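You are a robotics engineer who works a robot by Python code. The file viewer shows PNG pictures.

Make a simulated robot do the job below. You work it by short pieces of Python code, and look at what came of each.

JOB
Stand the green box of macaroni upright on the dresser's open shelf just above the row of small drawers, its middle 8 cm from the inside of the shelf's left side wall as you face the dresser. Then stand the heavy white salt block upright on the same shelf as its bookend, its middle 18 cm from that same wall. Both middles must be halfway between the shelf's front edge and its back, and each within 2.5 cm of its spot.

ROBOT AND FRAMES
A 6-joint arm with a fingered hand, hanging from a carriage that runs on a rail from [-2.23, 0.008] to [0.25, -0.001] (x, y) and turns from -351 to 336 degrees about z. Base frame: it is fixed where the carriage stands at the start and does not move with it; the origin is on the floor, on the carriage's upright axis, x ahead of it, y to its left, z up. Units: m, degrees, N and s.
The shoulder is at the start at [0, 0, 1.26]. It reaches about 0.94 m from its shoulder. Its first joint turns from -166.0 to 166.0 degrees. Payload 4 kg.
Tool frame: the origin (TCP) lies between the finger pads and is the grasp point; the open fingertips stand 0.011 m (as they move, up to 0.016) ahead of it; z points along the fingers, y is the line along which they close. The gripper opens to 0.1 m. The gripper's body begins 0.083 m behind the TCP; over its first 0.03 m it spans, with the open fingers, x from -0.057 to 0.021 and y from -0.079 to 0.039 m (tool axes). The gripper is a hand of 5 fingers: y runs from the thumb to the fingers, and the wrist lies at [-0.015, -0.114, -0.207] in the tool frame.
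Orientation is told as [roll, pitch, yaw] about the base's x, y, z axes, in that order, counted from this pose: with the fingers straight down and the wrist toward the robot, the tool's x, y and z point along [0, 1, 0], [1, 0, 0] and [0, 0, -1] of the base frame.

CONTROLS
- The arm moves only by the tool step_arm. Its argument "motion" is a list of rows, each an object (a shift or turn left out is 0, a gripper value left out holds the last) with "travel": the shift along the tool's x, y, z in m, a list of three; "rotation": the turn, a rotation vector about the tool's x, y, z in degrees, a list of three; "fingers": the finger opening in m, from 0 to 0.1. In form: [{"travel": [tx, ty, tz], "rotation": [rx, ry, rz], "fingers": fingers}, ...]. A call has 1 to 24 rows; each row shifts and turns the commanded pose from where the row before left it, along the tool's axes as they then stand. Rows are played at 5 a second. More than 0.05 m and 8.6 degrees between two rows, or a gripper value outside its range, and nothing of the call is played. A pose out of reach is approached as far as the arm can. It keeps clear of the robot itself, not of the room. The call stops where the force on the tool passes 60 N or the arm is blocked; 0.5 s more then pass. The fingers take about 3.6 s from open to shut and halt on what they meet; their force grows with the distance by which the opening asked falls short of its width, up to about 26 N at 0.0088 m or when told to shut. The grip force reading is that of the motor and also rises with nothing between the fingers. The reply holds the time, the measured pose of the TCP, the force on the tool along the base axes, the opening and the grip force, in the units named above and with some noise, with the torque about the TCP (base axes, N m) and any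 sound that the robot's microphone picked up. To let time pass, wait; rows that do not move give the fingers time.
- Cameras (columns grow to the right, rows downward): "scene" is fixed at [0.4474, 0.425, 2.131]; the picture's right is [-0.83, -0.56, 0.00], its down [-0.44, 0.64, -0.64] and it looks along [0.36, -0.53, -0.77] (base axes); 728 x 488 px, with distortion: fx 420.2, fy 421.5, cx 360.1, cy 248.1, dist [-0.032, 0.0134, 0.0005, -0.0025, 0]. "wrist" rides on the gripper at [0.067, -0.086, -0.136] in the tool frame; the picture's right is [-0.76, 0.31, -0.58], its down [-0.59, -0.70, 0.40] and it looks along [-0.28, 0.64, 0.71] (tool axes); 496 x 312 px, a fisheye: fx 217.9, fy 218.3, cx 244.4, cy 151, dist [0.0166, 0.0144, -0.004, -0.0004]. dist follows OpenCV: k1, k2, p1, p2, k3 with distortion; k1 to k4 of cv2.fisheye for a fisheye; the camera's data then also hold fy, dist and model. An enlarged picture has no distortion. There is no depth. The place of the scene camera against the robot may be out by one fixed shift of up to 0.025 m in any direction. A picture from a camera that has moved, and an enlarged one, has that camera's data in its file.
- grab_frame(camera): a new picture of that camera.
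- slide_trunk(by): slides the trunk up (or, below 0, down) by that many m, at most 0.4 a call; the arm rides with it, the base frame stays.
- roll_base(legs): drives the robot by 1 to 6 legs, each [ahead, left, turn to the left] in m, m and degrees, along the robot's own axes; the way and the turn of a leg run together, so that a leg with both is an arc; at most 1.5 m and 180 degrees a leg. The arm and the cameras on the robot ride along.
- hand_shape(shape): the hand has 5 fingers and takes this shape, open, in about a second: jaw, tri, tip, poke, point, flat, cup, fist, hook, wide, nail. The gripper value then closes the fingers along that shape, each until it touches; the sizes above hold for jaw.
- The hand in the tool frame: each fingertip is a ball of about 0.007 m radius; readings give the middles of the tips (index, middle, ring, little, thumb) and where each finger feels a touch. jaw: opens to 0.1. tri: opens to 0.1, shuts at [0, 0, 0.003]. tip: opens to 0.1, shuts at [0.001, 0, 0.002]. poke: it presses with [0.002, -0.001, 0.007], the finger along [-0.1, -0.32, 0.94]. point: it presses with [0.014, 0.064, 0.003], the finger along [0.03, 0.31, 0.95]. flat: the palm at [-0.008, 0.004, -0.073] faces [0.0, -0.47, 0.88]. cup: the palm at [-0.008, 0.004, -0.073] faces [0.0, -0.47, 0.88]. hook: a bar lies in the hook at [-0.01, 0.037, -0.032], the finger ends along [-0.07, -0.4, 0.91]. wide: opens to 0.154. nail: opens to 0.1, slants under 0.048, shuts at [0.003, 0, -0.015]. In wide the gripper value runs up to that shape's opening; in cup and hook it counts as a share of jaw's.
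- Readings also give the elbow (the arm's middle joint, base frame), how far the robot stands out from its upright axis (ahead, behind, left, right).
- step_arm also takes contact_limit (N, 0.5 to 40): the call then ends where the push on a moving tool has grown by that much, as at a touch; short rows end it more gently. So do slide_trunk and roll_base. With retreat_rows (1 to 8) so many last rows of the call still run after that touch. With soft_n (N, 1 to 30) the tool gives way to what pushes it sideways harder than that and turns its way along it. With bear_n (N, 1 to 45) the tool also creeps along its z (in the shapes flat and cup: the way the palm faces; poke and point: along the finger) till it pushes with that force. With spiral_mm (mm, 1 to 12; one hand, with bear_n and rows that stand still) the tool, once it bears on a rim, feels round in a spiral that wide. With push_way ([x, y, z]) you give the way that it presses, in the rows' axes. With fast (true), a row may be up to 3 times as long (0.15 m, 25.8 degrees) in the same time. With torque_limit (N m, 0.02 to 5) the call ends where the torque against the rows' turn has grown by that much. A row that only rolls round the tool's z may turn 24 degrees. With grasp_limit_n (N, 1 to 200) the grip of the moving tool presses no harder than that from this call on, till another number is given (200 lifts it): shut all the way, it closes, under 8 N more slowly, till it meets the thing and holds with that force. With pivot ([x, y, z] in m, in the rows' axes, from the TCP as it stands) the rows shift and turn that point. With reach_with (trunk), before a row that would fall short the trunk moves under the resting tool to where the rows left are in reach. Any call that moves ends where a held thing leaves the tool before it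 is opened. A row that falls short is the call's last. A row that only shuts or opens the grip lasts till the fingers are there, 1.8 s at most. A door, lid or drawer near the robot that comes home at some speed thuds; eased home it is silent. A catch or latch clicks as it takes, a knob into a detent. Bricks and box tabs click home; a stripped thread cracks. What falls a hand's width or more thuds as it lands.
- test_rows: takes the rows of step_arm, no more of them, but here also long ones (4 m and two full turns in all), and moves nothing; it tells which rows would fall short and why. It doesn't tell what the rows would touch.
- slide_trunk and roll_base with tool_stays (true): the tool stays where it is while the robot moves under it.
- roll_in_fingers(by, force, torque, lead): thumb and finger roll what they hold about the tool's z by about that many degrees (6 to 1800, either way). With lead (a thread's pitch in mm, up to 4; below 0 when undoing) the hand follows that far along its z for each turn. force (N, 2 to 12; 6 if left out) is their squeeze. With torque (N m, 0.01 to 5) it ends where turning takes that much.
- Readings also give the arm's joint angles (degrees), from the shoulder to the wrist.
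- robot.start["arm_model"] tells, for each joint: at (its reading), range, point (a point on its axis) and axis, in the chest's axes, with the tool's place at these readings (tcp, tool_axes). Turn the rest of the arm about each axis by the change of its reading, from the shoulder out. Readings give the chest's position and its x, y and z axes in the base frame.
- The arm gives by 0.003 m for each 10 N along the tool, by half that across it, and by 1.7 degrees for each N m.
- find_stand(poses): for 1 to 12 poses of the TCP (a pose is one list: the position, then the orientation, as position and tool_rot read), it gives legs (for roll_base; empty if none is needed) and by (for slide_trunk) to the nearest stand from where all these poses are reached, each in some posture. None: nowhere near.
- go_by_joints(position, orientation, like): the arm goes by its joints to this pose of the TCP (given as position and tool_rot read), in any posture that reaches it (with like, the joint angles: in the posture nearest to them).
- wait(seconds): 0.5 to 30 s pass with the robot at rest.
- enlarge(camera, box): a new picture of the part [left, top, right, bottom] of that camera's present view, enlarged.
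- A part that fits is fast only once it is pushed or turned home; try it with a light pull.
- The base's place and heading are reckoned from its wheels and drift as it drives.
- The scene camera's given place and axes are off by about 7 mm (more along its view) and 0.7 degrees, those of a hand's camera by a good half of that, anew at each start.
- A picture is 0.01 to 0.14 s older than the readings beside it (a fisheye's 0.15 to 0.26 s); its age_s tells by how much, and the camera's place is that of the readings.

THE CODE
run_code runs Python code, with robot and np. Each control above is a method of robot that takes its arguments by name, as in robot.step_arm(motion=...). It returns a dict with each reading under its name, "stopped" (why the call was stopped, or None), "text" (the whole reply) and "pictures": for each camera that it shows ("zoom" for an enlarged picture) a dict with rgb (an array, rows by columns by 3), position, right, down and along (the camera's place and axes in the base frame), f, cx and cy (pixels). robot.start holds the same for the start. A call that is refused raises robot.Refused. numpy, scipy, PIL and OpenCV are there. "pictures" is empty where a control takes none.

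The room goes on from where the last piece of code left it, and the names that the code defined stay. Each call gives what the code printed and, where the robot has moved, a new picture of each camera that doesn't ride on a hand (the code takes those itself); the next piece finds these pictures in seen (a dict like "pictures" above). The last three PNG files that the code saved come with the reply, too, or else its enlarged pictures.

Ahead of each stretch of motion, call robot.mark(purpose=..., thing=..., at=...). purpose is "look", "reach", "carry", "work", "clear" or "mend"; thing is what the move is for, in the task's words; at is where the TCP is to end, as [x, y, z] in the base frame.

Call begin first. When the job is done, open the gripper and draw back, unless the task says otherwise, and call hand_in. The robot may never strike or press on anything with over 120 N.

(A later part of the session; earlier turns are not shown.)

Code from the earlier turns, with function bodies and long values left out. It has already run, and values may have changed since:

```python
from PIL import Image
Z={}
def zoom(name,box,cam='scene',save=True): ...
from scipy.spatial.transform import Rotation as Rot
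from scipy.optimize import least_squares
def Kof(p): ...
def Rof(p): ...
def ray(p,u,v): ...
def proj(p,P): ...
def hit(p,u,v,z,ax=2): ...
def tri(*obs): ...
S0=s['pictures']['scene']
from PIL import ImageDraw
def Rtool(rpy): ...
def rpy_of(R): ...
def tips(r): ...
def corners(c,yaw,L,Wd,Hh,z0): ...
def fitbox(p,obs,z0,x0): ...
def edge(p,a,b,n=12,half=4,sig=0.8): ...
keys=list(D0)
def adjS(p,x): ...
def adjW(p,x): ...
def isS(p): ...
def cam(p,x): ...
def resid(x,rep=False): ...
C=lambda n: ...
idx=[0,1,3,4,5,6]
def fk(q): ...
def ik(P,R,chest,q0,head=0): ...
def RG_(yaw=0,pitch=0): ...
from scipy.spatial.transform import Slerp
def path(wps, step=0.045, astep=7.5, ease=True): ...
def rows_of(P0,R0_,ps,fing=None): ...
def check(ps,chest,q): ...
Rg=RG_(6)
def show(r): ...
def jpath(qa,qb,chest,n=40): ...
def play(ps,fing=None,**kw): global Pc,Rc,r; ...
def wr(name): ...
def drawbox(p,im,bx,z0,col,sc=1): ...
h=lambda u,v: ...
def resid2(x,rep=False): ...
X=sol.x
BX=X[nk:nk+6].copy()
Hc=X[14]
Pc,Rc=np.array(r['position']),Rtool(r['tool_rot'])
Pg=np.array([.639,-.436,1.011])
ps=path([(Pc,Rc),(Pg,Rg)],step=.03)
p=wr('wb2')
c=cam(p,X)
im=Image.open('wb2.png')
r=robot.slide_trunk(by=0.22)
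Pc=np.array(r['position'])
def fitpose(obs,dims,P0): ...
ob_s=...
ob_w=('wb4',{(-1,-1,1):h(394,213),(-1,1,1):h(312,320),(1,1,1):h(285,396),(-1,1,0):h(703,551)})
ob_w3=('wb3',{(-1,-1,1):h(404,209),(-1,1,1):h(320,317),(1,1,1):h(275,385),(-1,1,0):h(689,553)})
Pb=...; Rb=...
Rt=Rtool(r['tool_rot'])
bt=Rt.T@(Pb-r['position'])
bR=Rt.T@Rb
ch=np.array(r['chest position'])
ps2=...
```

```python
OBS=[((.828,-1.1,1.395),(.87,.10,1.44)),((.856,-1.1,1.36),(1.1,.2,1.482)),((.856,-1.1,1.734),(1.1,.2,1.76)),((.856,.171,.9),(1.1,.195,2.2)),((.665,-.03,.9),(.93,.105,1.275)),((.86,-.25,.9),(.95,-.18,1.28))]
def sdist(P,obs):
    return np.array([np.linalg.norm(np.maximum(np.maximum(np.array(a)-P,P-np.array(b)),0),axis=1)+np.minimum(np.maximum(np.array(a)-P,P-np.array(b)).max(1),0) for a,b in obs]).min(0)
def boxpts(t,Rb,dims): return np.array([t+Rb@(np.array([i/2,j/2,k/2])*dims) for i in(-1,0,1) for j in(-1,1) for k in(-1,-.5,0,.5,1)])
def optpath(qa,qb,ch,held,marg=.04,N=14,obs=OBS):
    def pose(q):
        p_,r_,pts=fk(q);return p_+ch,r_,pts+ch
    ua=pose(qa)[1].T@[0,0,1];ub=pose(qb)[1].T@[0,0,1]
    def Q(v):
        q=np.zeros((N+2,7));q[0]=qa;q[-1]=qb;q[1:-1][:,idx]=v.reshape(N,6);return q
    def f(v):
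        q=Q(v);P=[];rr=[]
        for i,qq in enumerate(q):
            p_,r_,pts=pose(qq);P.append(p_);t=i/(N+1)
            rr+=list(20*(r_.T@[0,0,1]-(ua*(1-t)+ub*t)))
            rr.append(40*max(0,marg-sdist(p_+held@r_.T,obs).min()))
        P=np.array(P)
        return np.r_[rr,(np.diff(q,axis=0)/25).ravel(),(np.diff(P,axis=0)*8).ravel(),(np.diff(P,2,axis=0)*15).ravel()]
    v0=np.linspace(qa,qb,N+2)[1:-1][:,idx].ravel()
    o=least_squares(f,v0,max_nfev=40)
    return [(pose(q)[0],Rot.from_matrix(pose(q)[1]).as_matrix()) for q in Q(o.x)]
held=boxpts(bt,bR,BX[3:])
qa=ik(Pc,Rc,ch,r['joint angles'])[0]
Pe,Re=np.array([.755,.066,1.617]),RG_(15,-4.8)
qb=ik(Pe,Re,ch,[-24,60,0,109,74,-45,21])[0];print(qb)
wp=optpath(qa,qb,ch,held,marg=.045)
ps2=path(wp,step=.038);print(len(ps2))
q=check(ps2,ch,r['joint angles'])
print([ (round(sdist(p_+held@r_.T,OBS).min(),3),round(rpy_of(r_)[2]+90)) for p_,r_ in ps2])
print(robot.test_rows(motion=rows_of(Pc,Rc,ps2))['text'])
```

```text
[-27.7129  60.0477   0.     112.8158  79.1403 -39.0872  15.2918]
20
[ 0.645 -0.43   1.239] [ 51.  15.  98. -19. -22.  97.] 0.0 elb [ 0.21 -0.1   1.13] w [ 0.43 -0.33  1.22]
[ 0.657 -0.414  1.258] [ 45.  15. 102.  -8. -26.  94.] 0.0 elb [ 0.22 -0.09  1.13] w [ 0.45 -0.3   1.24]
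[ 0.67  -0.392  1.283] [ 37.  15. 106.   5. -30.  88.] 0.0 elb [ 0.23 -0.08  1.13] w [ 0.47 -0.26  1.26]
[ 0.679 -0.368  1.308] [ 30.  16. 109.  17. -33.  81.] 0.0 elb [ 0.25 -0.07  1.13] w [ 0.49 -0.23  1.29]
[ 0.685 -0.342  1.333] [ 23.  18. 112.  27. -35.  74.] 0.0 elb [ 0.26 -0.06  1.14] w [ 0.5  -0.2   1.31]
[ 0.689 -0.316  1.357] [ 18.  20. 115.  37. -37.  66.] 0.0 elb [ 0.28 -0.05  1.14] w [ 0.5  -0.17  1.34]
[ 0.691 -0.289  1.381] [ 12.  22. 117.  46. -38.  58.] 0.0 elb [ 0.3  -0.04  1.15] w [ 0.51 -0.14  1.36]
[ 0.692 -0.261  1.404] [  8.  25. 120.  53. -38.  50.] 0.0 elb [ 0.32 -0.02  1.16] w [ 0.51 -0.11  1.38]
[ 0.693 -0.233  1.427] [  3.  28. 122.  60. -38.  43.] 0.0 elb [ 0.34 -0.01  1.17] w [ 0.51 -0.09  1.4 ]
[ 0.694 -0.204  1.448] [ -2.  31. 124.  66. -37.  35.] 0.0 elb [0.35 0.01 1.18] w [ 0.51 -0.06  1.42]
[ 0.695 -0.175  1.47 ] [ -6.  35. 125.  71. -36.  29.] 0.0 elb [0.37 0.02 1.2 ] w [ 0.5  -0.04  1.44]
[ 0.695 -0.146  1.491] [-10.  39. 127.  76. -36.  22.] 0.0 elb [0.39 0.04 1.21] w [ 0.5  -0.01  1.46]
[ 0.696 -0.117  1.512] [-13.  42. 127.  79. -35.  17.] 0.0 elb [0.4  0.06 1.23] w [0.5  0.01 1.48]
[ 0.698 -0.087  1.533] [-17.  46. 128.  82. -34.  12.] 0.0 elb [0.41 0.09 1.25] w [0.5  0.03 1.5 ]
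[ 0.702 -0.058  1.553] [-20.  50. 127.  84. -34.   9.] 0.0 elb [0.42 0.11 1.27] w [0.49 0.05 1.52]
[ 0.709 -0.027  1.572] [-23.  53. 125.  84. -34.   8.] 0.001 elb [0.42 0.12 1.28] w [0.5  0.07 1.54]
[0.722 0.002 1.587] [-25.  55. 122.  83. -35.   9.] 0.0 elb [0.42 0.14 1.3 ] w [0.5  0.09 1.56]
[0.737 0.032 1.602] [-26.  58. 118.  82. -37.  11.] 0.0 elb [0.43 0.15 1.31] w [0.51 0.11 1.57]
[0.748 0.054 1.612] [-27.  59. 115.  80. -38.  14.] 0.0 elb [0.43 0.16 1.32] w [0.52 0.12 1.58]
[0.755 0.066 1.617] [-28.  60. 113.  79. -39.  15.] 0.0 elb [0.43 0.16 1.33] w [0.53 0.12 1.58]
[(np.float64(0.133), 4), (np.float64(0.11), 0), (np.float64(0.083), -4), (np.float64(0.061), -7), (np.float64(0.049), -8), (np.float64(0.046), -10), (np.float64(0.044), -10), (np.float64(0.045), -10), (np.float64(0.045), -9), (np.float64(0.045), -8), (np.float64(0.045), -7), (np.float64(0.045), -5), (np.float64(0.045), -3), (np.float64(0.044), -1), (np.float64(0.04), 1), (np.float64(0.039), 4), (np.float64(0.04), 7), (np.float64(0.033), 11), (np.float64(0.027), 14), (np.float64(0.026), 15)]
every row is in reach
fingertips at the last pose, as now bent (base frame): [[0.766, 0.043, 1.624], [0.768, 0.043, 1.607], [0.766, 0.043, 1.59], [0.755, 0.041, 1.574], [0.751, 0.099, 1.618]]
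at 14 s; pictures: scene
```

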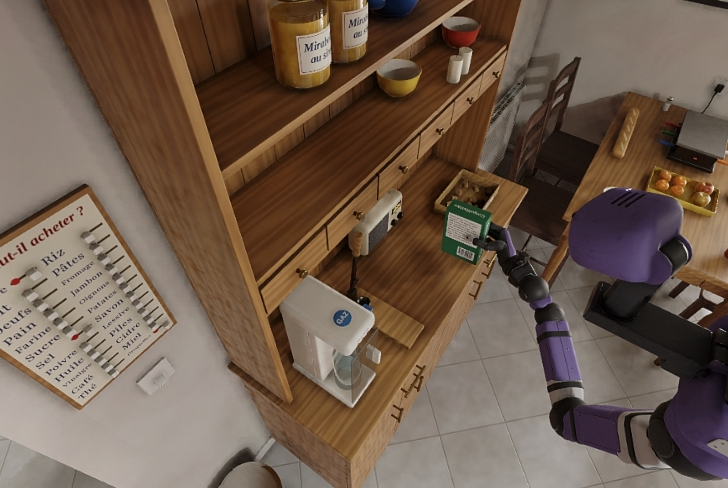

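```python
def optpath(qa,qb,ch,held,marg=.04,N=14,obs=OBS,j5=78):
    def pose(q):
        p_,r_,pts=fk(q);return p_+ch,r_,pts+ch
    ua=pose(qa)[1].T@[0,0,1];ub=pose(qb)[1].T@[0,0,1]
    def Q(v):
        q=np.zeros((N+2,7));q[0]=qa;q[-1]=qb;q[1:-1][:,idx]=v.reshape(N,6);return q
    def f(v):
        q=Q(v);P=[];rr=[]
        for i,qq in enumerate(q):
            p_,r_,pts=pose(qq);P.append(p_);t=i/(N+1)
            rr+=list(20*(r_.T@[0,0,1]-(ua*(1-t)+ub*t)))
            rr.append(40*max(0,marg-sdist(p_+held@r_.T,obs).min()));rr.append(.5*max(0,qq[4]-j5))
        P=np.array(P)
        return np.r_[rr,(np.diff(q,axis=0)/25).ravel(),(np.diff(P,axis=0)*8).ravel(),(np.diff(P,2,axis=0)*15).ravel()]
    v0=np.linspace(qa,qb,N+2)[1:-1][:,idx].ravel()
    o=least_squares(f,v0,max_nfev=50)
    return [(pose(q)[0],Rot.from_matrix(pose(q)[1]).as_matrix()) for q in Q(o.x)]
wp=optpath(qa,qb,ch,held,marg=.045)
ps2=path(wp,step=.036);print(len(ps2))
q=check(ps2,ch,r['joint angles'])
cl=[round(float(sdist(p_+held@r_.T,OBS).min()),3) for p_,r_ in ps2];print(cl)
t=robot.test_rows(motion=rows_of(Pc,Rc,ps2))['text'];print(t)
if t.startswith('every row') and min(cl)>.02:
    robot.mark(purpose='carry',thing='green box of macaroni',at=[.951,.086,1.592])
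    play(ps2,grasp_limit_n=24)
    wr('wb5');zoom('hand6',[220,130,420,320])
```

```text
22
[ 0.643 -0.433  1.242] [ 52.  16.  98. -20. -22.  98.] 0.0 elb [ 0.21 -0.11  1.13] w [ 0.43 -0.33  1.23]
[ 0.652 -0.425  1.266] [ 47.  16. 101. -12. -26.  96.] 0.0 elb [ 0.22 -0.1   1.13] w [ 0.44 -0.31  1.25]
[ 0.662 -0.413  1.297] [ 41.  17. 106.  -2. -32.  91.] 0.0 elb [ 0.24 -0.09  1.14] w [ 0.46 -0.29  1.28]
[ 0.669 -0.398  1.328] [ 36.  19. 109.   8. -36.  86.] 0.0 elb [ 0.25 -0.09  1.14] w [ 0.47 -0.26  1.31]
[ 0.674 -0.382  1.359] [ 31.  21. 112.  17. -41.  80.] 0.0 elb [ 0.27 -0.09  1.15] w [ 0.48 -0.24  1.34]
[ 0.678 -0.364  1.389] [ 27.  23. 115.  25. -44.  73.] 0.0 elb [ 0.29 -0.08  1.15] w [ 0.49 -0.22  1.37]
[ 0.68  -0.344  1.419] [ 23.  26. 118.  33. -47.  65.] 0.0 elb [ 0.31 -0.08  1.16] w [ 0.49 -0.2   1.4 ]
[ 0.683 -0.323  1.447] [ 20.  30. 120.  40. -50.  58.] 0.0 elb [ 0.33 -0.07  1.18] w [ 0.49 -0.18  1.42]
[ 0.685 -0.301  1.474] [ 17.  33. 122.  47. -53.  50.] 0.0 elb [ 0.35 -0.07  1.19] w [ 0.49 -0.17  1.45]
[ 0.688 -0.276  1.5  ] [ 14.  37. 124.  53. -57.  42.] 0.0 elb [ 0.38 -0.06  1.21] w [ 0.49 -0.15  1.47]
[ 0.693 -0.251  1.523] [ 11.  41. 125.  60. -60.  35.] 0.0 elb [ 0.4  -0.05  1.23] w [ 0.49 -0.14  1.5 ]
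[ 0.699 -0.224  1.545] [  8.  45. 126.  65. -62.  28.] 0.0 elb [ 0.42 -0.04  1.25] w [ 0.49 -0.12  1.52]
[ 0.708 -0.196  1.565] [  6.  49. 125.  71. -64.  22.] 0.0 elb [ 0.43 -0.03  1.27] w [ 0.49 -0.11  1.54]
[ 0.721 -0.168  1.583] [  2.  53. 123.  74. -64.  18.] 0.0 elb [ 0.45 -0.01  1.29] w [ 0.5  -0.09  1.55]
[ 0.733 -0.139  1.599] [ -1.  56. 121.  76. -63.  16.] 0.0 elb [0.46 0.01 1.3 ] w [ 0.51 -0.07  1.57]
[ 0.744 -0.11   1.616] [ -4.  59. 119.  78. -61.  14.] 0.0 elb [0.46 0.03 1.32] w [ 0.52 -0.05  1.58]
[ 0.753 -0.078  1.626] [ -8.  60. 117.  78. -58.  14.] 0.0 elb [0.47 0.05 1.33] w [ 0.53 -0.02  1.59]
[ 0.759 -0.043  1.63 ] [-13.  61. 116.  78. -54.  14.] 0.0 elb [0.46 0.08 1.33] w [0.53 0.02 1.6 ]
[ 0.762 -0.008  1.631] [-18.  61. 114.  78. -50.  15.] 0.0 elb [0.46 0.1  1.34] w [0.53 0.05 1.6 ]
[0.76  0.027 1.627] [-22.  61. 113.  79. -45.  15.] 0.0 elb [0.45 0.13 1.33] w [0.53 0.08 1.59]
[0.757 0.053 1.621] [-26.  61. 113.  79. -41.  15.] 0.0 elb [0.44 0.15 1.33] w [0.53 0.11 1.59]
[0.755 0.066 1.617] [-28.  60. 113.  79. -39.  15.] 0.0 elb [0.43 0.16 1.33] w [0.53 0.12 1.58]
[0.133, 0.109, 0.082, 0.066, 0.061, 0.058, 0.057, 0.057, 0.055, 0.054, 0.051, 0.045, 0.038, 0.037, 0.037, 0.033, 0.035, 0.037, 0.037, 0.034, 0.029, 0.026]
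every row is in reach
fingertips at the last pose, as now bent (base frame): [[0.766, 0.044, 1.624], [0.768, 0.043, 1.607], [0.766, 0.044, 1.59], [0.755, 0.042, 1.574], [0.751, 0.1, 1.618]]
stopped None; clock 19.2; position [0.7553, 0.0679, 1.6169]; tool_rot [95.0, -0.3, -75.0]; force [-0.5, -0.1, -4.1]; moment [-0.04, 0.13, 0.01]; gripper_width 0.0351; grip_force 24.2; joint angles [-28.1, 59.9, 0.0, 112.8, 78.8, -38.7, 15.5]; chest position [0.1284, 0.0002, 1.4799]; robot x, y, heading [0.1297, -0.0013, -0.1]; trunk travel left (down, up) [-0.593, 0.007]; {'touch': [[0.0051, 0.021, 0.0039], [-0.0111, 0.021, 0.004], [-0.028, 0.0202, 0.0008], [-0.0435, 0.0195, -0.0104], [-0.0008, -0.0287, 0.0034]], "joints allow a turn about the tool's z of": [0.0, -180.0]}
hand6 (485, 728, 3) {'position': array([0.4474, 0.425 , 2.131 ]), 'right': array([-0.8251, -0.565 ,  0.    ]), 'down': array([-0.4352,  0.6356, -0.6377]), 'along': array([ 0.3603, -0.5262, -0.7703]), 'f': 1072.5, 'cx': 466.3, 'cy': 301.9, 'age_s': 0.124}
at 19 s; pictures: scene, wb5.png, hand6.png
```

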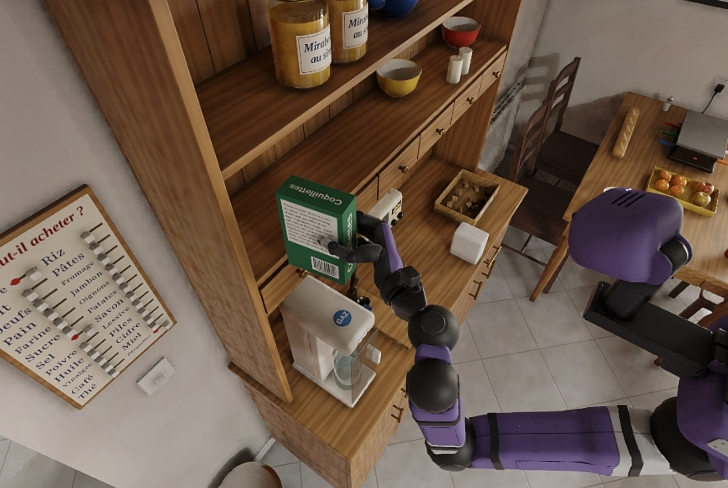

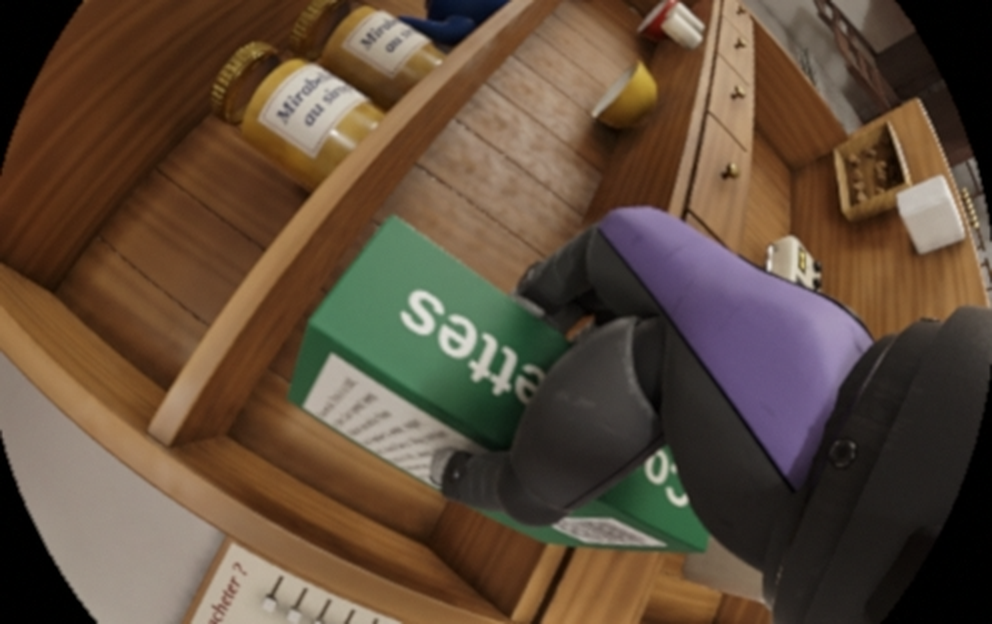

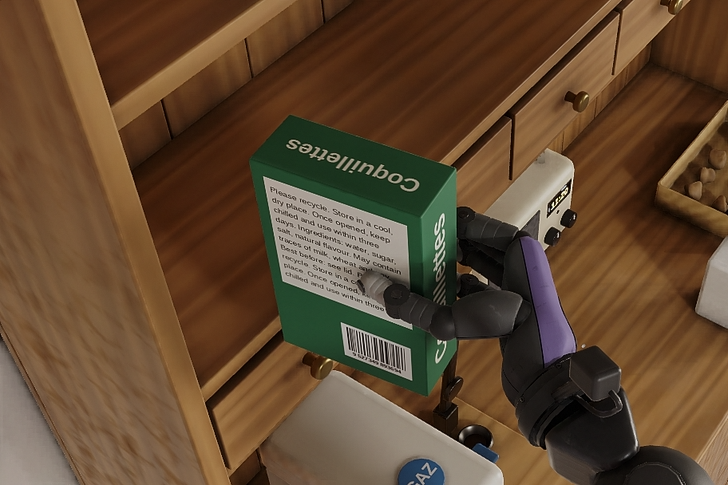

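```python
r_pre=r
def drawshelf(c,im,sc=2):
    O=X[12:15];Rd=Rot.from_euler('z',X[15]).as_matrix();D=dict(zip(keys,X[16:]));d=ImageDraw.Draw(im)
    L=[((0,0,.3),(0,0,1.1)),((D['xb'],0,D['zs']),(D['xb'],0,D['zul']))]
    for z in('zs','zul'):
        L+=[((D['xs'],0,D[z]),(D['xs'],-1.2,D[z])),((D['xb'],0,D[z]),(D['xb'],-1.2,D[z])),((D['xs'],0,D[z]),(D['xb'],0,D[z]))]
    for a,b in L:
        uv=(proj(c,O+np.linspace(a,b,60)@Rd.T)+.5)*sc-.5;d.line([tuple(u) for u in uv],fill='cyan',width=1)
im=Image.open('wb5.png');drawshelf(C('wb5'),im);im.save('wb5o.png')
p=zoom('wsh',[60,190,300,312],'wrist',save=False);im=Image.fromarray(p['rgb']).resize((992,992),Image.LANCZOS);drawshelf(C('wsh'),im);im.save('wsh.png')
ob_s=('hand6',{(1,-1,1):(290,115),(-1,-1,1):(457,167),(-1,1,1):(420,217),(1,1,1):(249,159),(1,1,0):(283,340),(-1,1,0):(427,396)})
ob_w=('wb5',{(-1,-1,1):h(392,215),(-1,1,1):h(310,322),(1,1,1):h(288,398),(-1,1,0):h(706,552)})
for obs in([ob_s],[ob_w],[ob_s,ob_w]):
    Pb,Rb,e=fitpose(obs,BX[3:],Pc);print(Pb,Rot.from_matrix(Rb).as_euler('xyz',degrees=True),e)
zoom('salt',[440,215,500,270]);
```

```text
wsh (496, 496, 3) {'position': array([0.5977, 0.114 , 1.6706]), 'right': array([-0.4123, -0.4313, -0.8024]), 'down': array([ 0.2529,  0.7921, -0.5556]), 'along': array([ 0.8752, -0.432 , -0.2175]), 'f': 282.9, 'cx': 406.1, 'cy': 44.7, 'age_s': 0.22}
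[0.7723 0.0757 1.6005] [0.927  0.0238 9.955 ] 0.23005399498832754
[0.7825 0.0745 1.5928] [0.8527 1.4246 9.2837] 0.48277804942533503
[0.7802 0.0742 1.5932] [0.4027 0.7584 8.6361] 1.9517336432302217
salt (485, 728, 3) {'position': array([0.4474, 0.425 , 2.131 ]), 'right': array([-0.8251, -0.565 ,  0.    ]), 'down': array([-0.4352,  0.6356, -0.6377]), 'along': array([ 0.3603, -0.5262, -0.7703]), 'f': 3699.9, 'cx': -608.3, 'cy': 292.1, 'age_s': 0.124}
at 19 s; pictures: wb5o.png, wsh.png, salt.png
```

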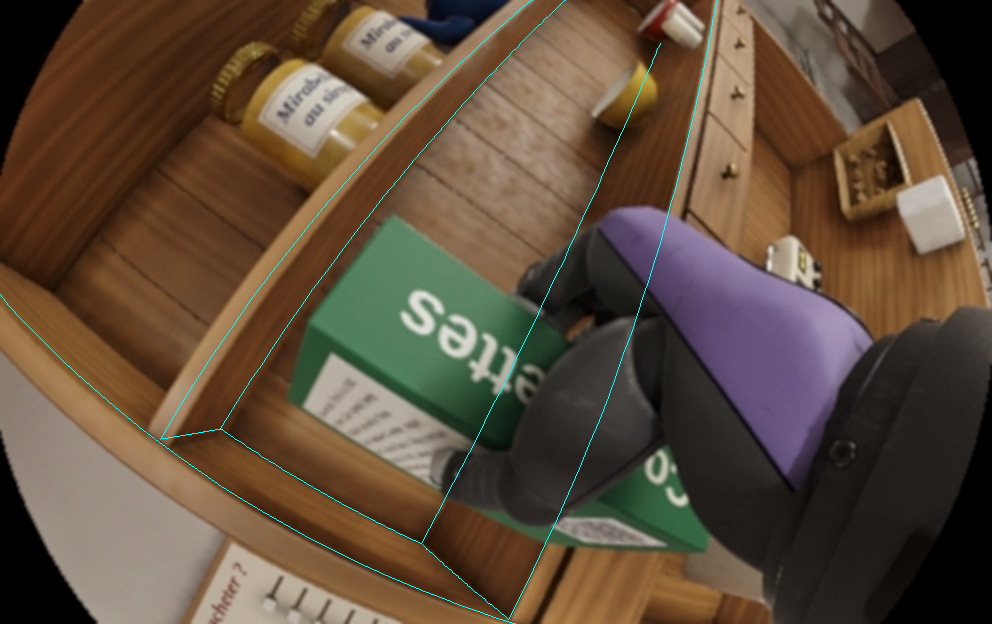

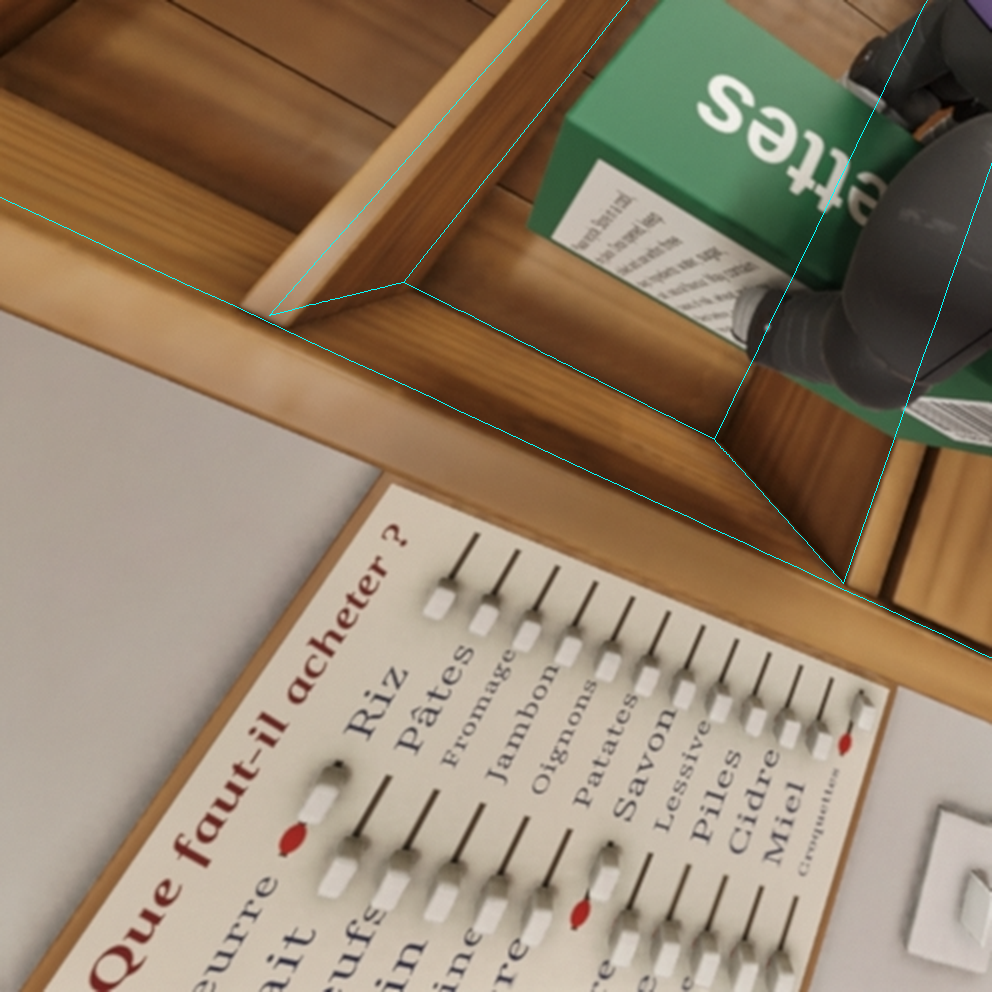

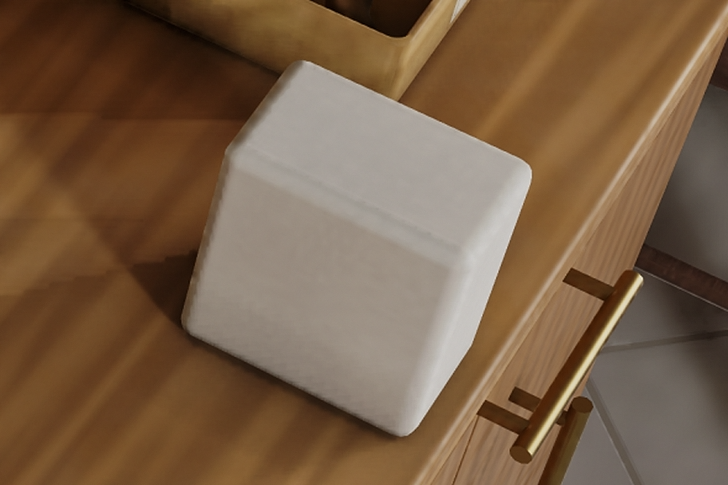

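```python
Rt=Rtool(r['tool_rot']);bt=Rt.T@(Pb-r['position']);bR=Rt.T@Rb;print(bt)
off=np.array(r['position'])-Pc;print(off)
Rp=RG_(6.5,-5.5)
tgt=np.array([.975,.091,1.481+.089+.012])
Pp=tgt-Rp@bt-off*.6;print(Pp,Rot.from_matrix(Rp@bR).as_euler('xyz',degrees=True))
ps=path([(Pc,Rc),((.85,.083,1.614),RG_(10,-5.3)),(Pp,Rp)],step=.03)
check(ps,ch,r['joint angles'])
t=robot.test_rows(motion=rows_of(Pc,Rc,ps))['text'];print(t)
if t.startswith('every row'):
    robot.mark(purpose='carry',thing='green box of macaroni',at=(Pp-[0,0,.012]).tolist())
    play(ps)
    wr('wb6');im=Image.open('wb6.png');drawshelf(C('wb6'),im);im.save('wb6.png');zoom('hand7',[200,130,360,310])
```

```text
[-0.0258  0.0003  0.0235]
[ 0.0003  0.0019 -0.0001]
[0.949  0.0872 1.6055] [0.7562 0.2947 0.1407]
[0.765 0.069 1.617] [-28.  60. 110.  77. -38.  19.] 0.0 elb [0.43 0.16 1.33] w [0.54 0.13 1.58]
[0.785 0.073 1.617] [-27.  61. 105.  74. -36.  24.] 0.0 elb [0.43 0.16 1.33] w [0.56 0.14 1.58]
[0.811 0.078 1.616] [-27.  62.  98.  70. -34.  31.] 0.0 elb [0.44 0.15 1.34] w [0.59 0.15 1.58]
[0.838 0.082 1.615] [-26.  63.  90.  67. -31.  37.] 0.0 elb [0.44 0.15 1.35] w [0.62 0.16 1.58]
[0.865 0.084 1.613] [-25.  65.  82.  64. -28.  44.] 0.0 elb [0.45 0.15 1.36] w [0.64 0.16 1.58]
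[0.892 0.086 1.611] [-24.  68.  74.  61. -25.  49.] 0.0 elb [0.46 0.15 1.37] w [0.67 0.17 1.58]
[0.918 0.087 1.609] [-23.  71.  64.  59. -22.  56.] 0.0 elb [0.46 0.14 1.39] w [0.7  0.17 1.57]
[0.938 0.087 1.607] [-23.  74.  56.  57. -19.  61.] 0.0 elb [0.47 0.14 1.41] w [0.72 0.18 1.57]
[0.949 0.087 1.606] [-22.  76.  51.  56. -17.  63.] 0.0 elb [0.47 0.14 1.43] w [0.73 0.18 1.57]
every row is in reach
fingertips at the last pose, as now bent (base frame): [[0.957, 0.064, 1.611], [0.958, 0.064, 1.595], [0.956, 0.064, 1.578], [0.946, 0.065, 1.562], [0.95, 0.121, 1.605]]
stopped None; clock 21.5; position [0.9496, 0.0888, 1.6073]; tool_rot [95.5, -0.2, -83.4]; force [0.5, 0.3, 0.0]; moment [-0.07, -0.02, 0.06]; gripper_width 0.0346; grip_force 24.2; joint angles [-22.5, 76.0, 0.0, 51.0, 56.4, -17.4, 63.1]; chest position [0.1286, 0.0002, 1.48]; robot x, y, heading [0.1297, -0.0013, -0.1]; trunk travel left (down, up) [-0.593, 0.007]; {'touch': [[0.006, 0.0214, 0.0035], [-0.0115, 0.02, 0.0044], [-0.0266, 0.0189, 0.0], [-0.0473, 0.0159, -0.051], [-0.0007, -0.0286, 0.0029]], "joints allow a turn about the tool's z of": [80.0, -260.0]}
hand7 (485, 728, 3) {'position': array([0.4474, 0.425 , 2.131 ]), 'right': array([-0.8251, -0.565 ,  0.    ]), 'down': array([-0.4352,  0.6356, -0.6377]), 'along': array([ 0.3603, -0.5262, -0.7703]), 'f': 1131.5, 'cx': 580.2, 'cy': 318.7, 'age_s': 0.127}
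at 21 s; pictures: scene, wb6.png, hand7.png
```

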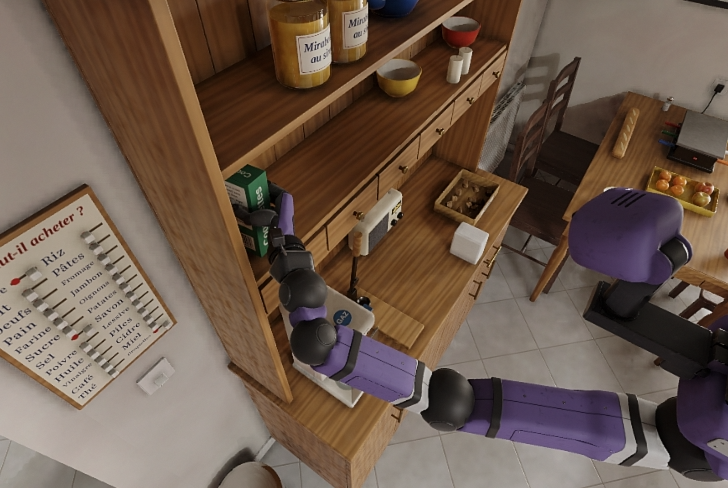

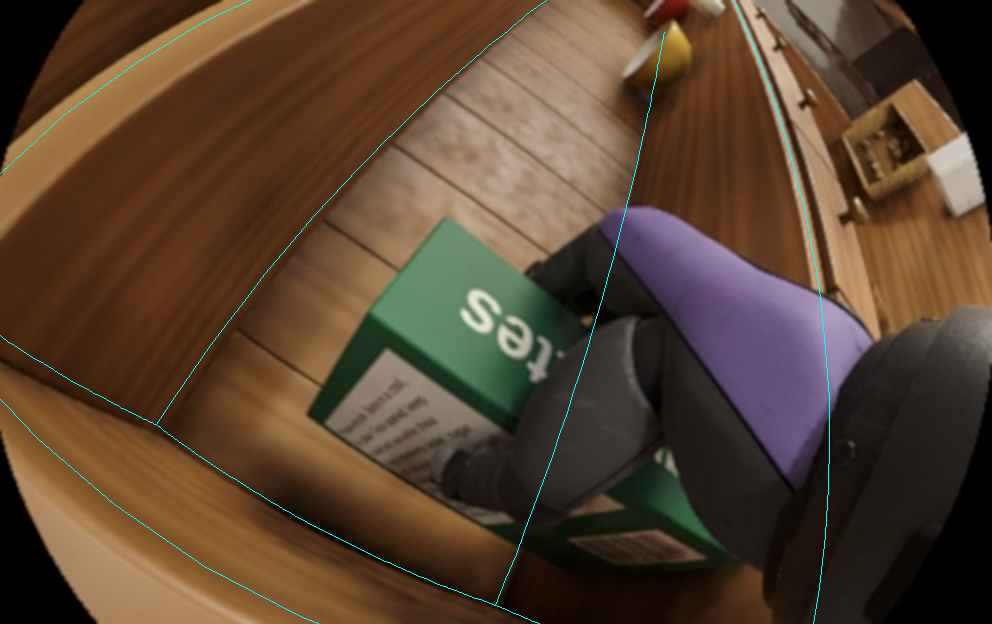

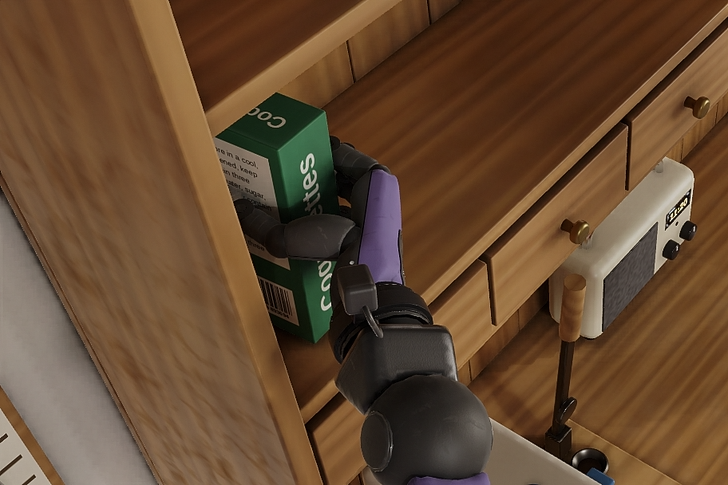

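```python
ob_s=('hand7',{(-1,-1,1):(326,112),(-1,1,1):(278,151),(-1,1,0):(315,343)})
ob_w=('wb6',{(-1,-1,1):h(446,216),(-1,1,1):h(369,313),(1,1,1):h(306,412)})
for obs in([ob_s],[ob_w],[ob_s,ob_w]):
    Pb2,Rb2,e=fitpose(obs,BX[3:],Pc);print(Pb2,Rot.from_matrix(Rb2).as_euler('xyz',degrees=True),e)
    print(np.array([Pb2+Rb2@(np.array([i/2,j/2,-.5])*BX[3:]) for i in(-1,1) for j in(-1,1)]))
p=zoom('wlow',[230,220,400,312],'wrist',save=False);a=(255*(p['rgb']/255.)**.6).astype('uint8');Image.fromarray(a).resize((992,992),Image.LANCZOS).save('wlow.png')
p=zoom('wtop',[140,95,300,270],'wrist',save=False);Image.fromarray(p['rgb']).resize((992,992),Image.LANCZOS).save('wtop.png')
zoom('hand8',[215,155,305,275]);print(r['text'])
```

```text
[0.9616 0.0894 1.5678] [4.696  0.4058 6.0791] 6.279652989483872e-14
[[0.9042 0.066  1.4775]
 [0.8991 0.1146 1.4815]
 [1.0212 0.0785 1.4767]
 [1.0161 0.1271 1.4807]]
[0.9683 0.0939 1.5692] [3.8029 0.0829 6.3363] 2.9130404342008084e-12
[[0.9118 0.069  1.4788]
 [0.9064 0.1176 1.4821]
 [1.0287 0.082  1.4786]
 [1.0233 0.1306 1.4819]]
[0.966  0.094  1.5691] [3.3452 0.2521 6.2564] 1.7767505344974777
[[0.9092 0.0684 1.479 ]
 [0.9039 0.117  1.4819]
 [1.0262 0.0812 1.4785]
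 [1.0208 0.1299 1.4814]]
wlow (496, 496, 3) {'position': array([0.7981, 0.1578, 1.6589]), 'right': array([-0.463 , -0.3638, -0.8083]), 'down': array([ 0.369,  0.75 , -0.549]), 'along': array([ 0.8059, -0.5523, -0.2129]), 'f': 426.3, 'cx': 34.0, 'cy': -60.4, 'age_s': 0.223}
wtop (496, 496, 3) {'position': array([0.7981, 0.1578, 1.6589]), 'right': array([-0.463 , -0.3638, -0.8083]), 'down': array([ 0.369,  0.75 , -0.549]), 'along': array([ 0.8059, -0.5523, -0.2129]), 'f': 528.5, 'cx': 323.8, 'cy': 149.4, 'age_s': 0.223}
hand8 (485, 728, 3) {'position': array([0.4474, 0.425 , 2.131 ]), 'right': array([-0.8251, -0.565 ,  0.    ]), 'down': array([-0.4352,  0.6356, -0.6377]), 'along': array([ 0.3603, -0.5262, -0.7703]), 'f': 1699.6, 'cx': 769.3, 'cy': 376.8, 'age_s': 0.127}
clock: 21.5
position: [0.9496, 0.0888, 1.6073]
tool_rot: [95.5, -0.2, -83.4]
force: [0.5, 0.3, 0.0]
moment: [-0.07, -0.02, 0.06]
gripper_width: 0.0346
grip_force: 24.2
shape: jaw
fingertips: [[0.0054, 0.024, 0.0041], [-0.0121, 0.0257, 0.004], [-0.027, 0.0233, 0.0003], [-0.0435, 0.0221, -0.011], [-0.0005, -0.0334, 0.0032]]
touch: [[0.006, 0.0214, 0.0035], [-0.0115, 0.02, 0.0044], [-0.0266, 0.0189, 0.0], [-0.0473, 0.0159, -0.051], [-0.0007, -0.0286, 0.0029]]
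joint angles: [-22.5, 76.0, 0.0, 51.0, 56.4, -17.4, 63.1]
elbow: [0.4693, 0.1412, 1.4267]
joints allow a turn about the tool's z of: [80.0, -260.0]
trunk travel left (down, up): [-0.593, 0.007]
robot x, y, heading: [0.1297, -0.0013, -0.1]
stands out: [0.837, 0.094, 0.287, 0.094]
chest position: [0.1286, 0.0002, 1.48]
chest axes: [[1.0, -0.0023, -0.0001], [0.0023, 1.0, 0.0], [0.0001, 0.0, 1.0]]
at 21 s; pictures: wlow.png, wtop.png, hand8.png
```

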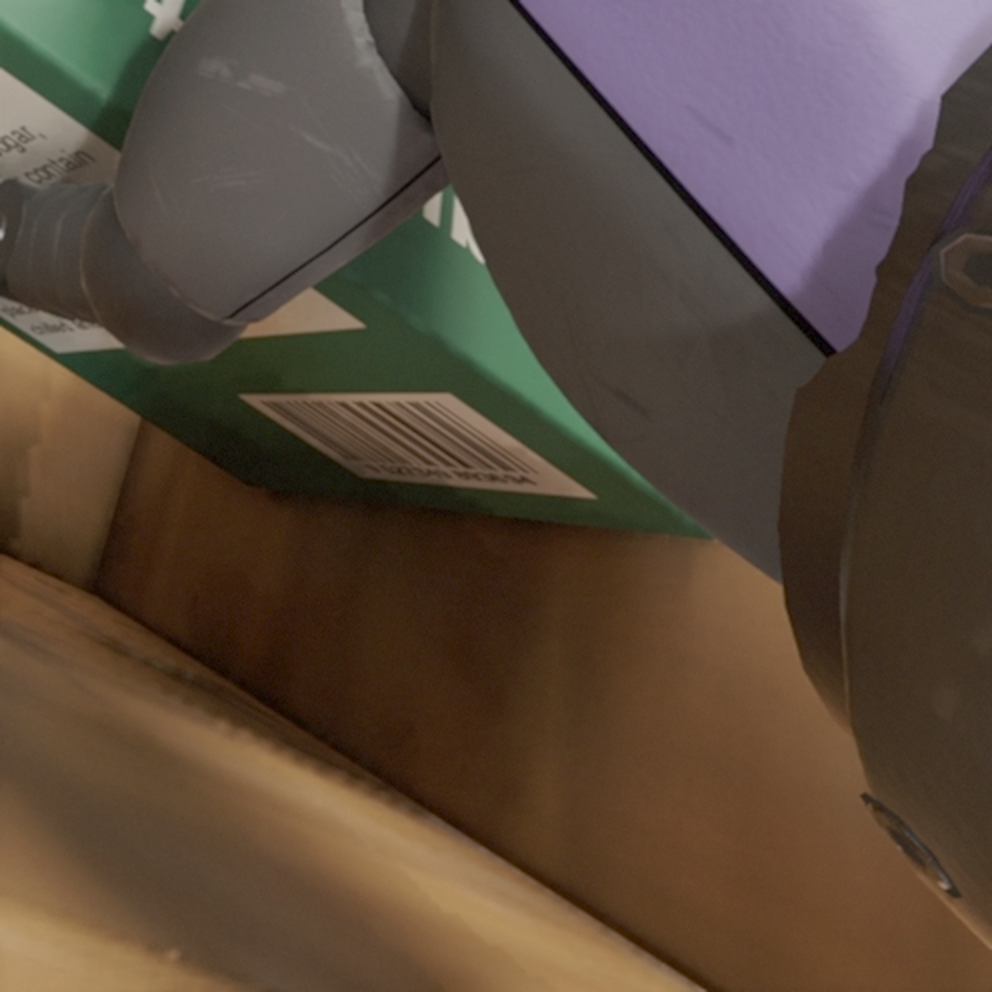

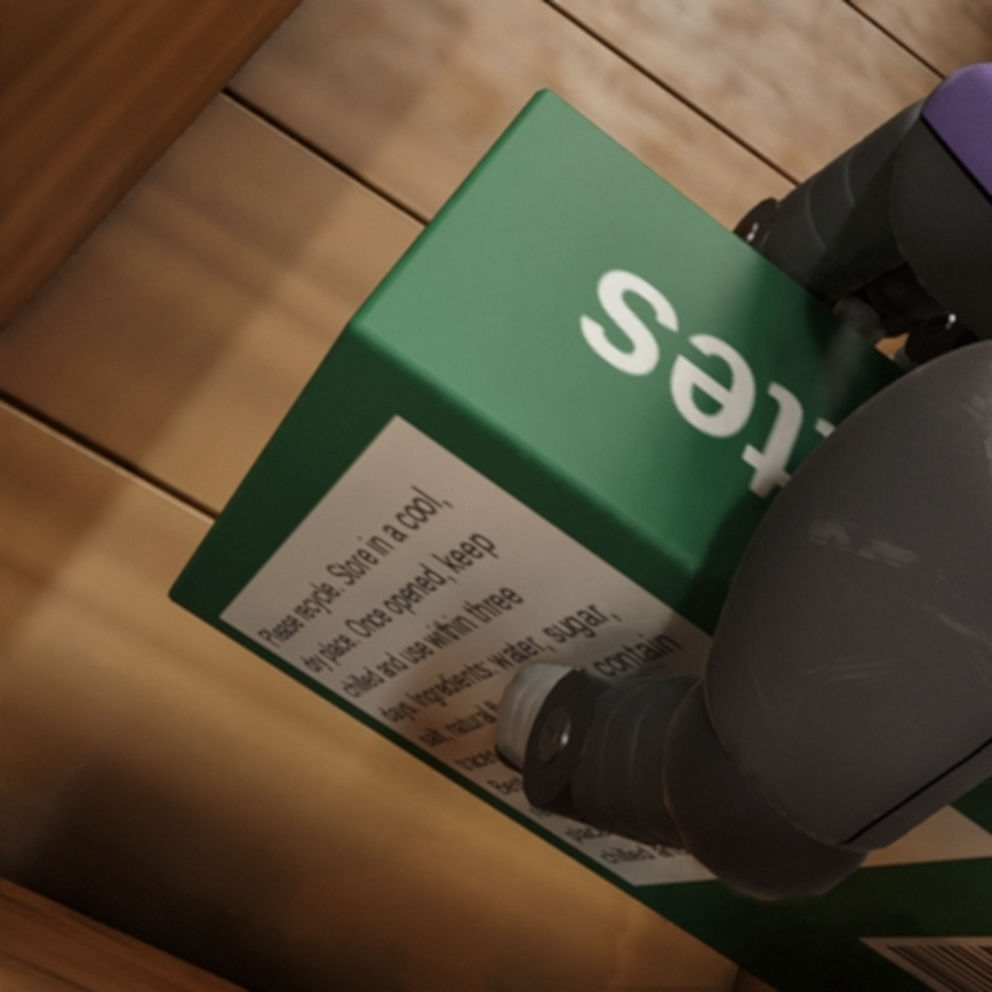

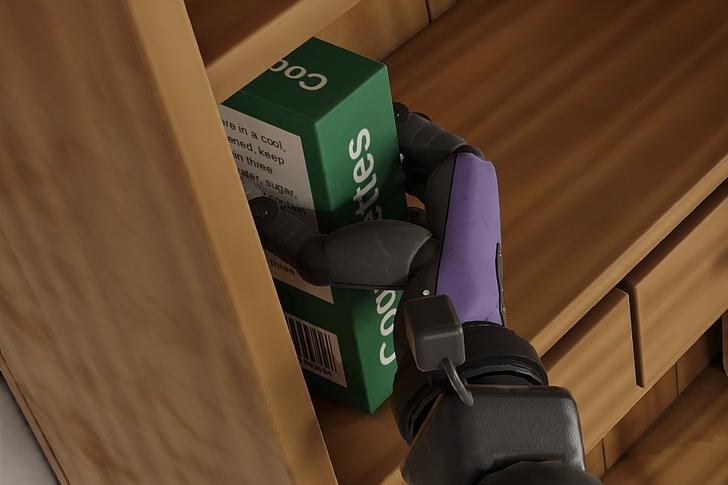

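```python
POST=['wb5','wsh','wb6','wlow','wtop','wb4']
ob_s=('hand8',{(-1,-1,1):(386,64),(-1,1,1):(314,123),(-1,1,0):(370,415)})
ob_w=('wtop',{(-1,-1,1):h(543,85),(-1,1,1):h(349,322),(1,1,1):h(167,596)})
ob_l=('wlow',{(1,1,0):h(252,486),(-1,1,0):h(716,541)})
for obs in([ob_s],[ob_w,ob_l],[ob_s,ob_w,ob_l]):
    Pb2,Rb2,e=fitpose(obs,BX[3:],Pc);print(Pb2,Rot.from_matrix(Rb2).as_euler('xyz',degrees=True),e,'base mid',Pb2-Rb2[:,2]*BX[5]/2)
print('back-left-bottom',tri((C('wsh'),*h(718,442)),(C('wlow'),*h(92,592))))
print('back-left-top',tri((C('wsh'),*h(411,285)),(C('wb6'),*h(168,433))))
for zs in(1.477,1.481):
    print(zs,'wrist: back',hit(C('wlow'),*h(92,592),zs),hit(C('wsh'),*h(718,442),zs),hit(C('wlow'),*h(140,420),zs),'wall',hit(C('wlow'),*h(706,990),zs),'front',hit(C('wsh'),*h(845,583),zs),hit(C('wsh'),*h(897,445),zs),hit(C('wb6'),*h(812,285),zs),hit(C('wb6'),*h(780,150),zs))
for zs in(1.477,1.482):
    print(zs,'scene: back',hit(C('up'),399,472,zs),hit(C('up'),728,222,zs),'front',hit(C('sl'),291,181,zs),hit(C('sl'),480,0,zs),'box corner',hit(C('hand8'),370,415,zs+.003))
```

```text
[0.9581 0.0931 1.5726] [4.9032 0.4753 6.6131] 3.3445174665102384e-14 base mid [0.9565 0.1006 1.4839]
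[0.9643 0.0962 1.5686] [4.3432 0.8228 6.5747] 0.43821499257285673 base mid [0.9622 0.1028 1.4798]
[0.9641 0.0962 1.5686] [4.3366 0.78   6.6333] 1.5558553176550896 base mid [0.9621 0.1027 1.4799]
back-left-bottom (array([1.082 , 0.1713, 1.4781]), [0.0009, 0.0009])
back-left-top (array([1.108 , 0.1719, 1.732 ]), [0.001, 0.001])
1.477 wrist: back [1.0831 0.1723 1.477 ] [1.0854 0.1708 1.477 ] [1.0842 0.1247 1.477 ] wall [0.9082 0.1735 1.477 ] front [0.8721 0.1717 1.477 ] [0.8694 0.1118 1.477 ] [ 0.8713 -0.0285  1.477 ] [ 0.8749 -0.1815  1.477 ]
1.481 wrist: back [1.0768 0.172  1.481 ] [1.0754 0.1696 1.481 ] [1.078  0.1253 1.481 ] wall [0.9058 0.1732 1.481 ] front [0.8664 0.1704 1.481 ] [0.8639 0.1118 1.481 ] [ 0.8697 -0.0245  1.481 ] [ 0.8732 -0.1741  1.481 ]
1.477 scene: back [1.0865 0.0231 1.477 ] [ 1.0843 -0.3323  1.477 ] front [0.8681 0.1643 1.477 ] [0.8681 0.0975 1.477 ] box corner [0.8998 0.115  1.48  ]
1.482 scene: back [1.0816 0.0262 1.482 ] [ 1.0794 -0.3265  1.482 ] front [0.8649 0.1664 1.482 ] [0.8648 0.1    1.482 ] box corner [0.8963 0.1174 1.485 ]
at 21 s; pictures: none, as the robot has not moved
```

```python
Rt=Rtool(r['tool_rot']);bt=Rt.T@(Pb2-r['position']);bR=Rt.T@Rb2
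Rbw=Rot.from_euler('z',5,degrees=True).as_matrix()
Rn=Rbw@bR.T;Pn=np.array([.973,.092,1.478+.089+.008])-Rn@bt
dP=Pn-r['position'];dR=Rn@Rt.T;print(dP,Rot.from_matrix(dR).as_rotvec(degrees=True))
P1=Pc+dP;R1=dR@Rc
mid=(Pc+dP*.25+[0,0,.005],Slerp([0,1],Rot.from_matrix([Rc,R1]))(.3).as_matrix())
ps=path([(Pc,Rc),mid,(P1,R1)],step=.007,astep=2);print(len(ps),P1)
robot.mark(purpose='mend',thing='green box of macaroni',at=(P1-[0,0,.007]).tolist())
play(ps)
p=zoom('wlow',[230,220,400,312],'wrist',save=False);a=(255*(p['rgb']/255.)**.6).astype('uint8');Image.fromarray(a).resize((992,992),Image.LANCZOS).save('wlow.png')
p=zoom('wtop',[140,95,300,270],'wrist',save=False);Image.fromarray(p['rgb']).resize((992,992),Image.LANCZOS).save('wtop.png')
zoom('hand8',[215,155,305,275]);
```

```text
[ 0.0079 -0.0009  0.0065] [-4.2353 -1.2152 -1.6029]
5 [0.957  0.0863 1.612 ]
stopped None; clock 22.7; position [0.9578, 0.0863, 1.6114]; tool_rot [96.0, -4.4, -85.2]; force [-0.7, 0.7, -0.4]; moment [0.1, 0.05, 0.03]; gripper_width 0.0345; grip_force 24.1; joint angles [-22.2, 78.0, 0.0, 44.9, 55.2, -11.9, 63.5]; chest position [0.1286, 0.0003, 1.48]; robot x, y, heading [0.1297, -0.0013, -0.1]; trunk travel left (down, up) [-0.593, 0.007]; {'touch': [[0.0053, 0.0213, 0.004], [-0.0119, 0.0196, 0.004], [-0.0268, 0.0186, 0.0003], [-0.0413, 0.0165, -0.0108], [-0.0007, -0.0291, 0.0039]], "joints allow a turn about the tool's z of": [90.0, -250.0]}
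wlow (496, 496, 3) {'position': array([0.8094, 0.1647, 1.6572]), 'right': array([-0.4624, -0.408 , -0.7872]), 'down': array([ 0.4015,  0.6952, -0.5963]), 'along': array([ 0.7905, -0.5917, -0.1577]), 'f': 426.3, 'cx': 34.0, 'cy': -60.4, 'age_s': 0.241}
wtop (496, 496, 3) {'position': array([0.8094, 0.1647, 1.6572]), 'right': array([-0.4624, -0.408 , -0.7872]), 'down': array([ 0.4015,  0.6952, -0.5963]), 'along': array([ 0.7905, -0.5917, -0.1577]), 'f': 528.5, 'cx': 323.8, 'cy': 149.4, 'age_s': 0.241}
hand8 (485, 728, 3) {'position': array([0.4474, 0.425 , 2.131 ]), 'right': array([-0.8251, -0.565 ,  0.    ]), 'down': array([-0.4352,  0.6356, -0.6377]), 'along': array([ 0.3603, -0.5262, -0.7703]), 'f': 1699.6, 'cx': 769.3, 'cy': 376.8, 'age_s': 0.112}
at 23 s; pictures: scene, wlow.png, wtop.png, hand8.png
```

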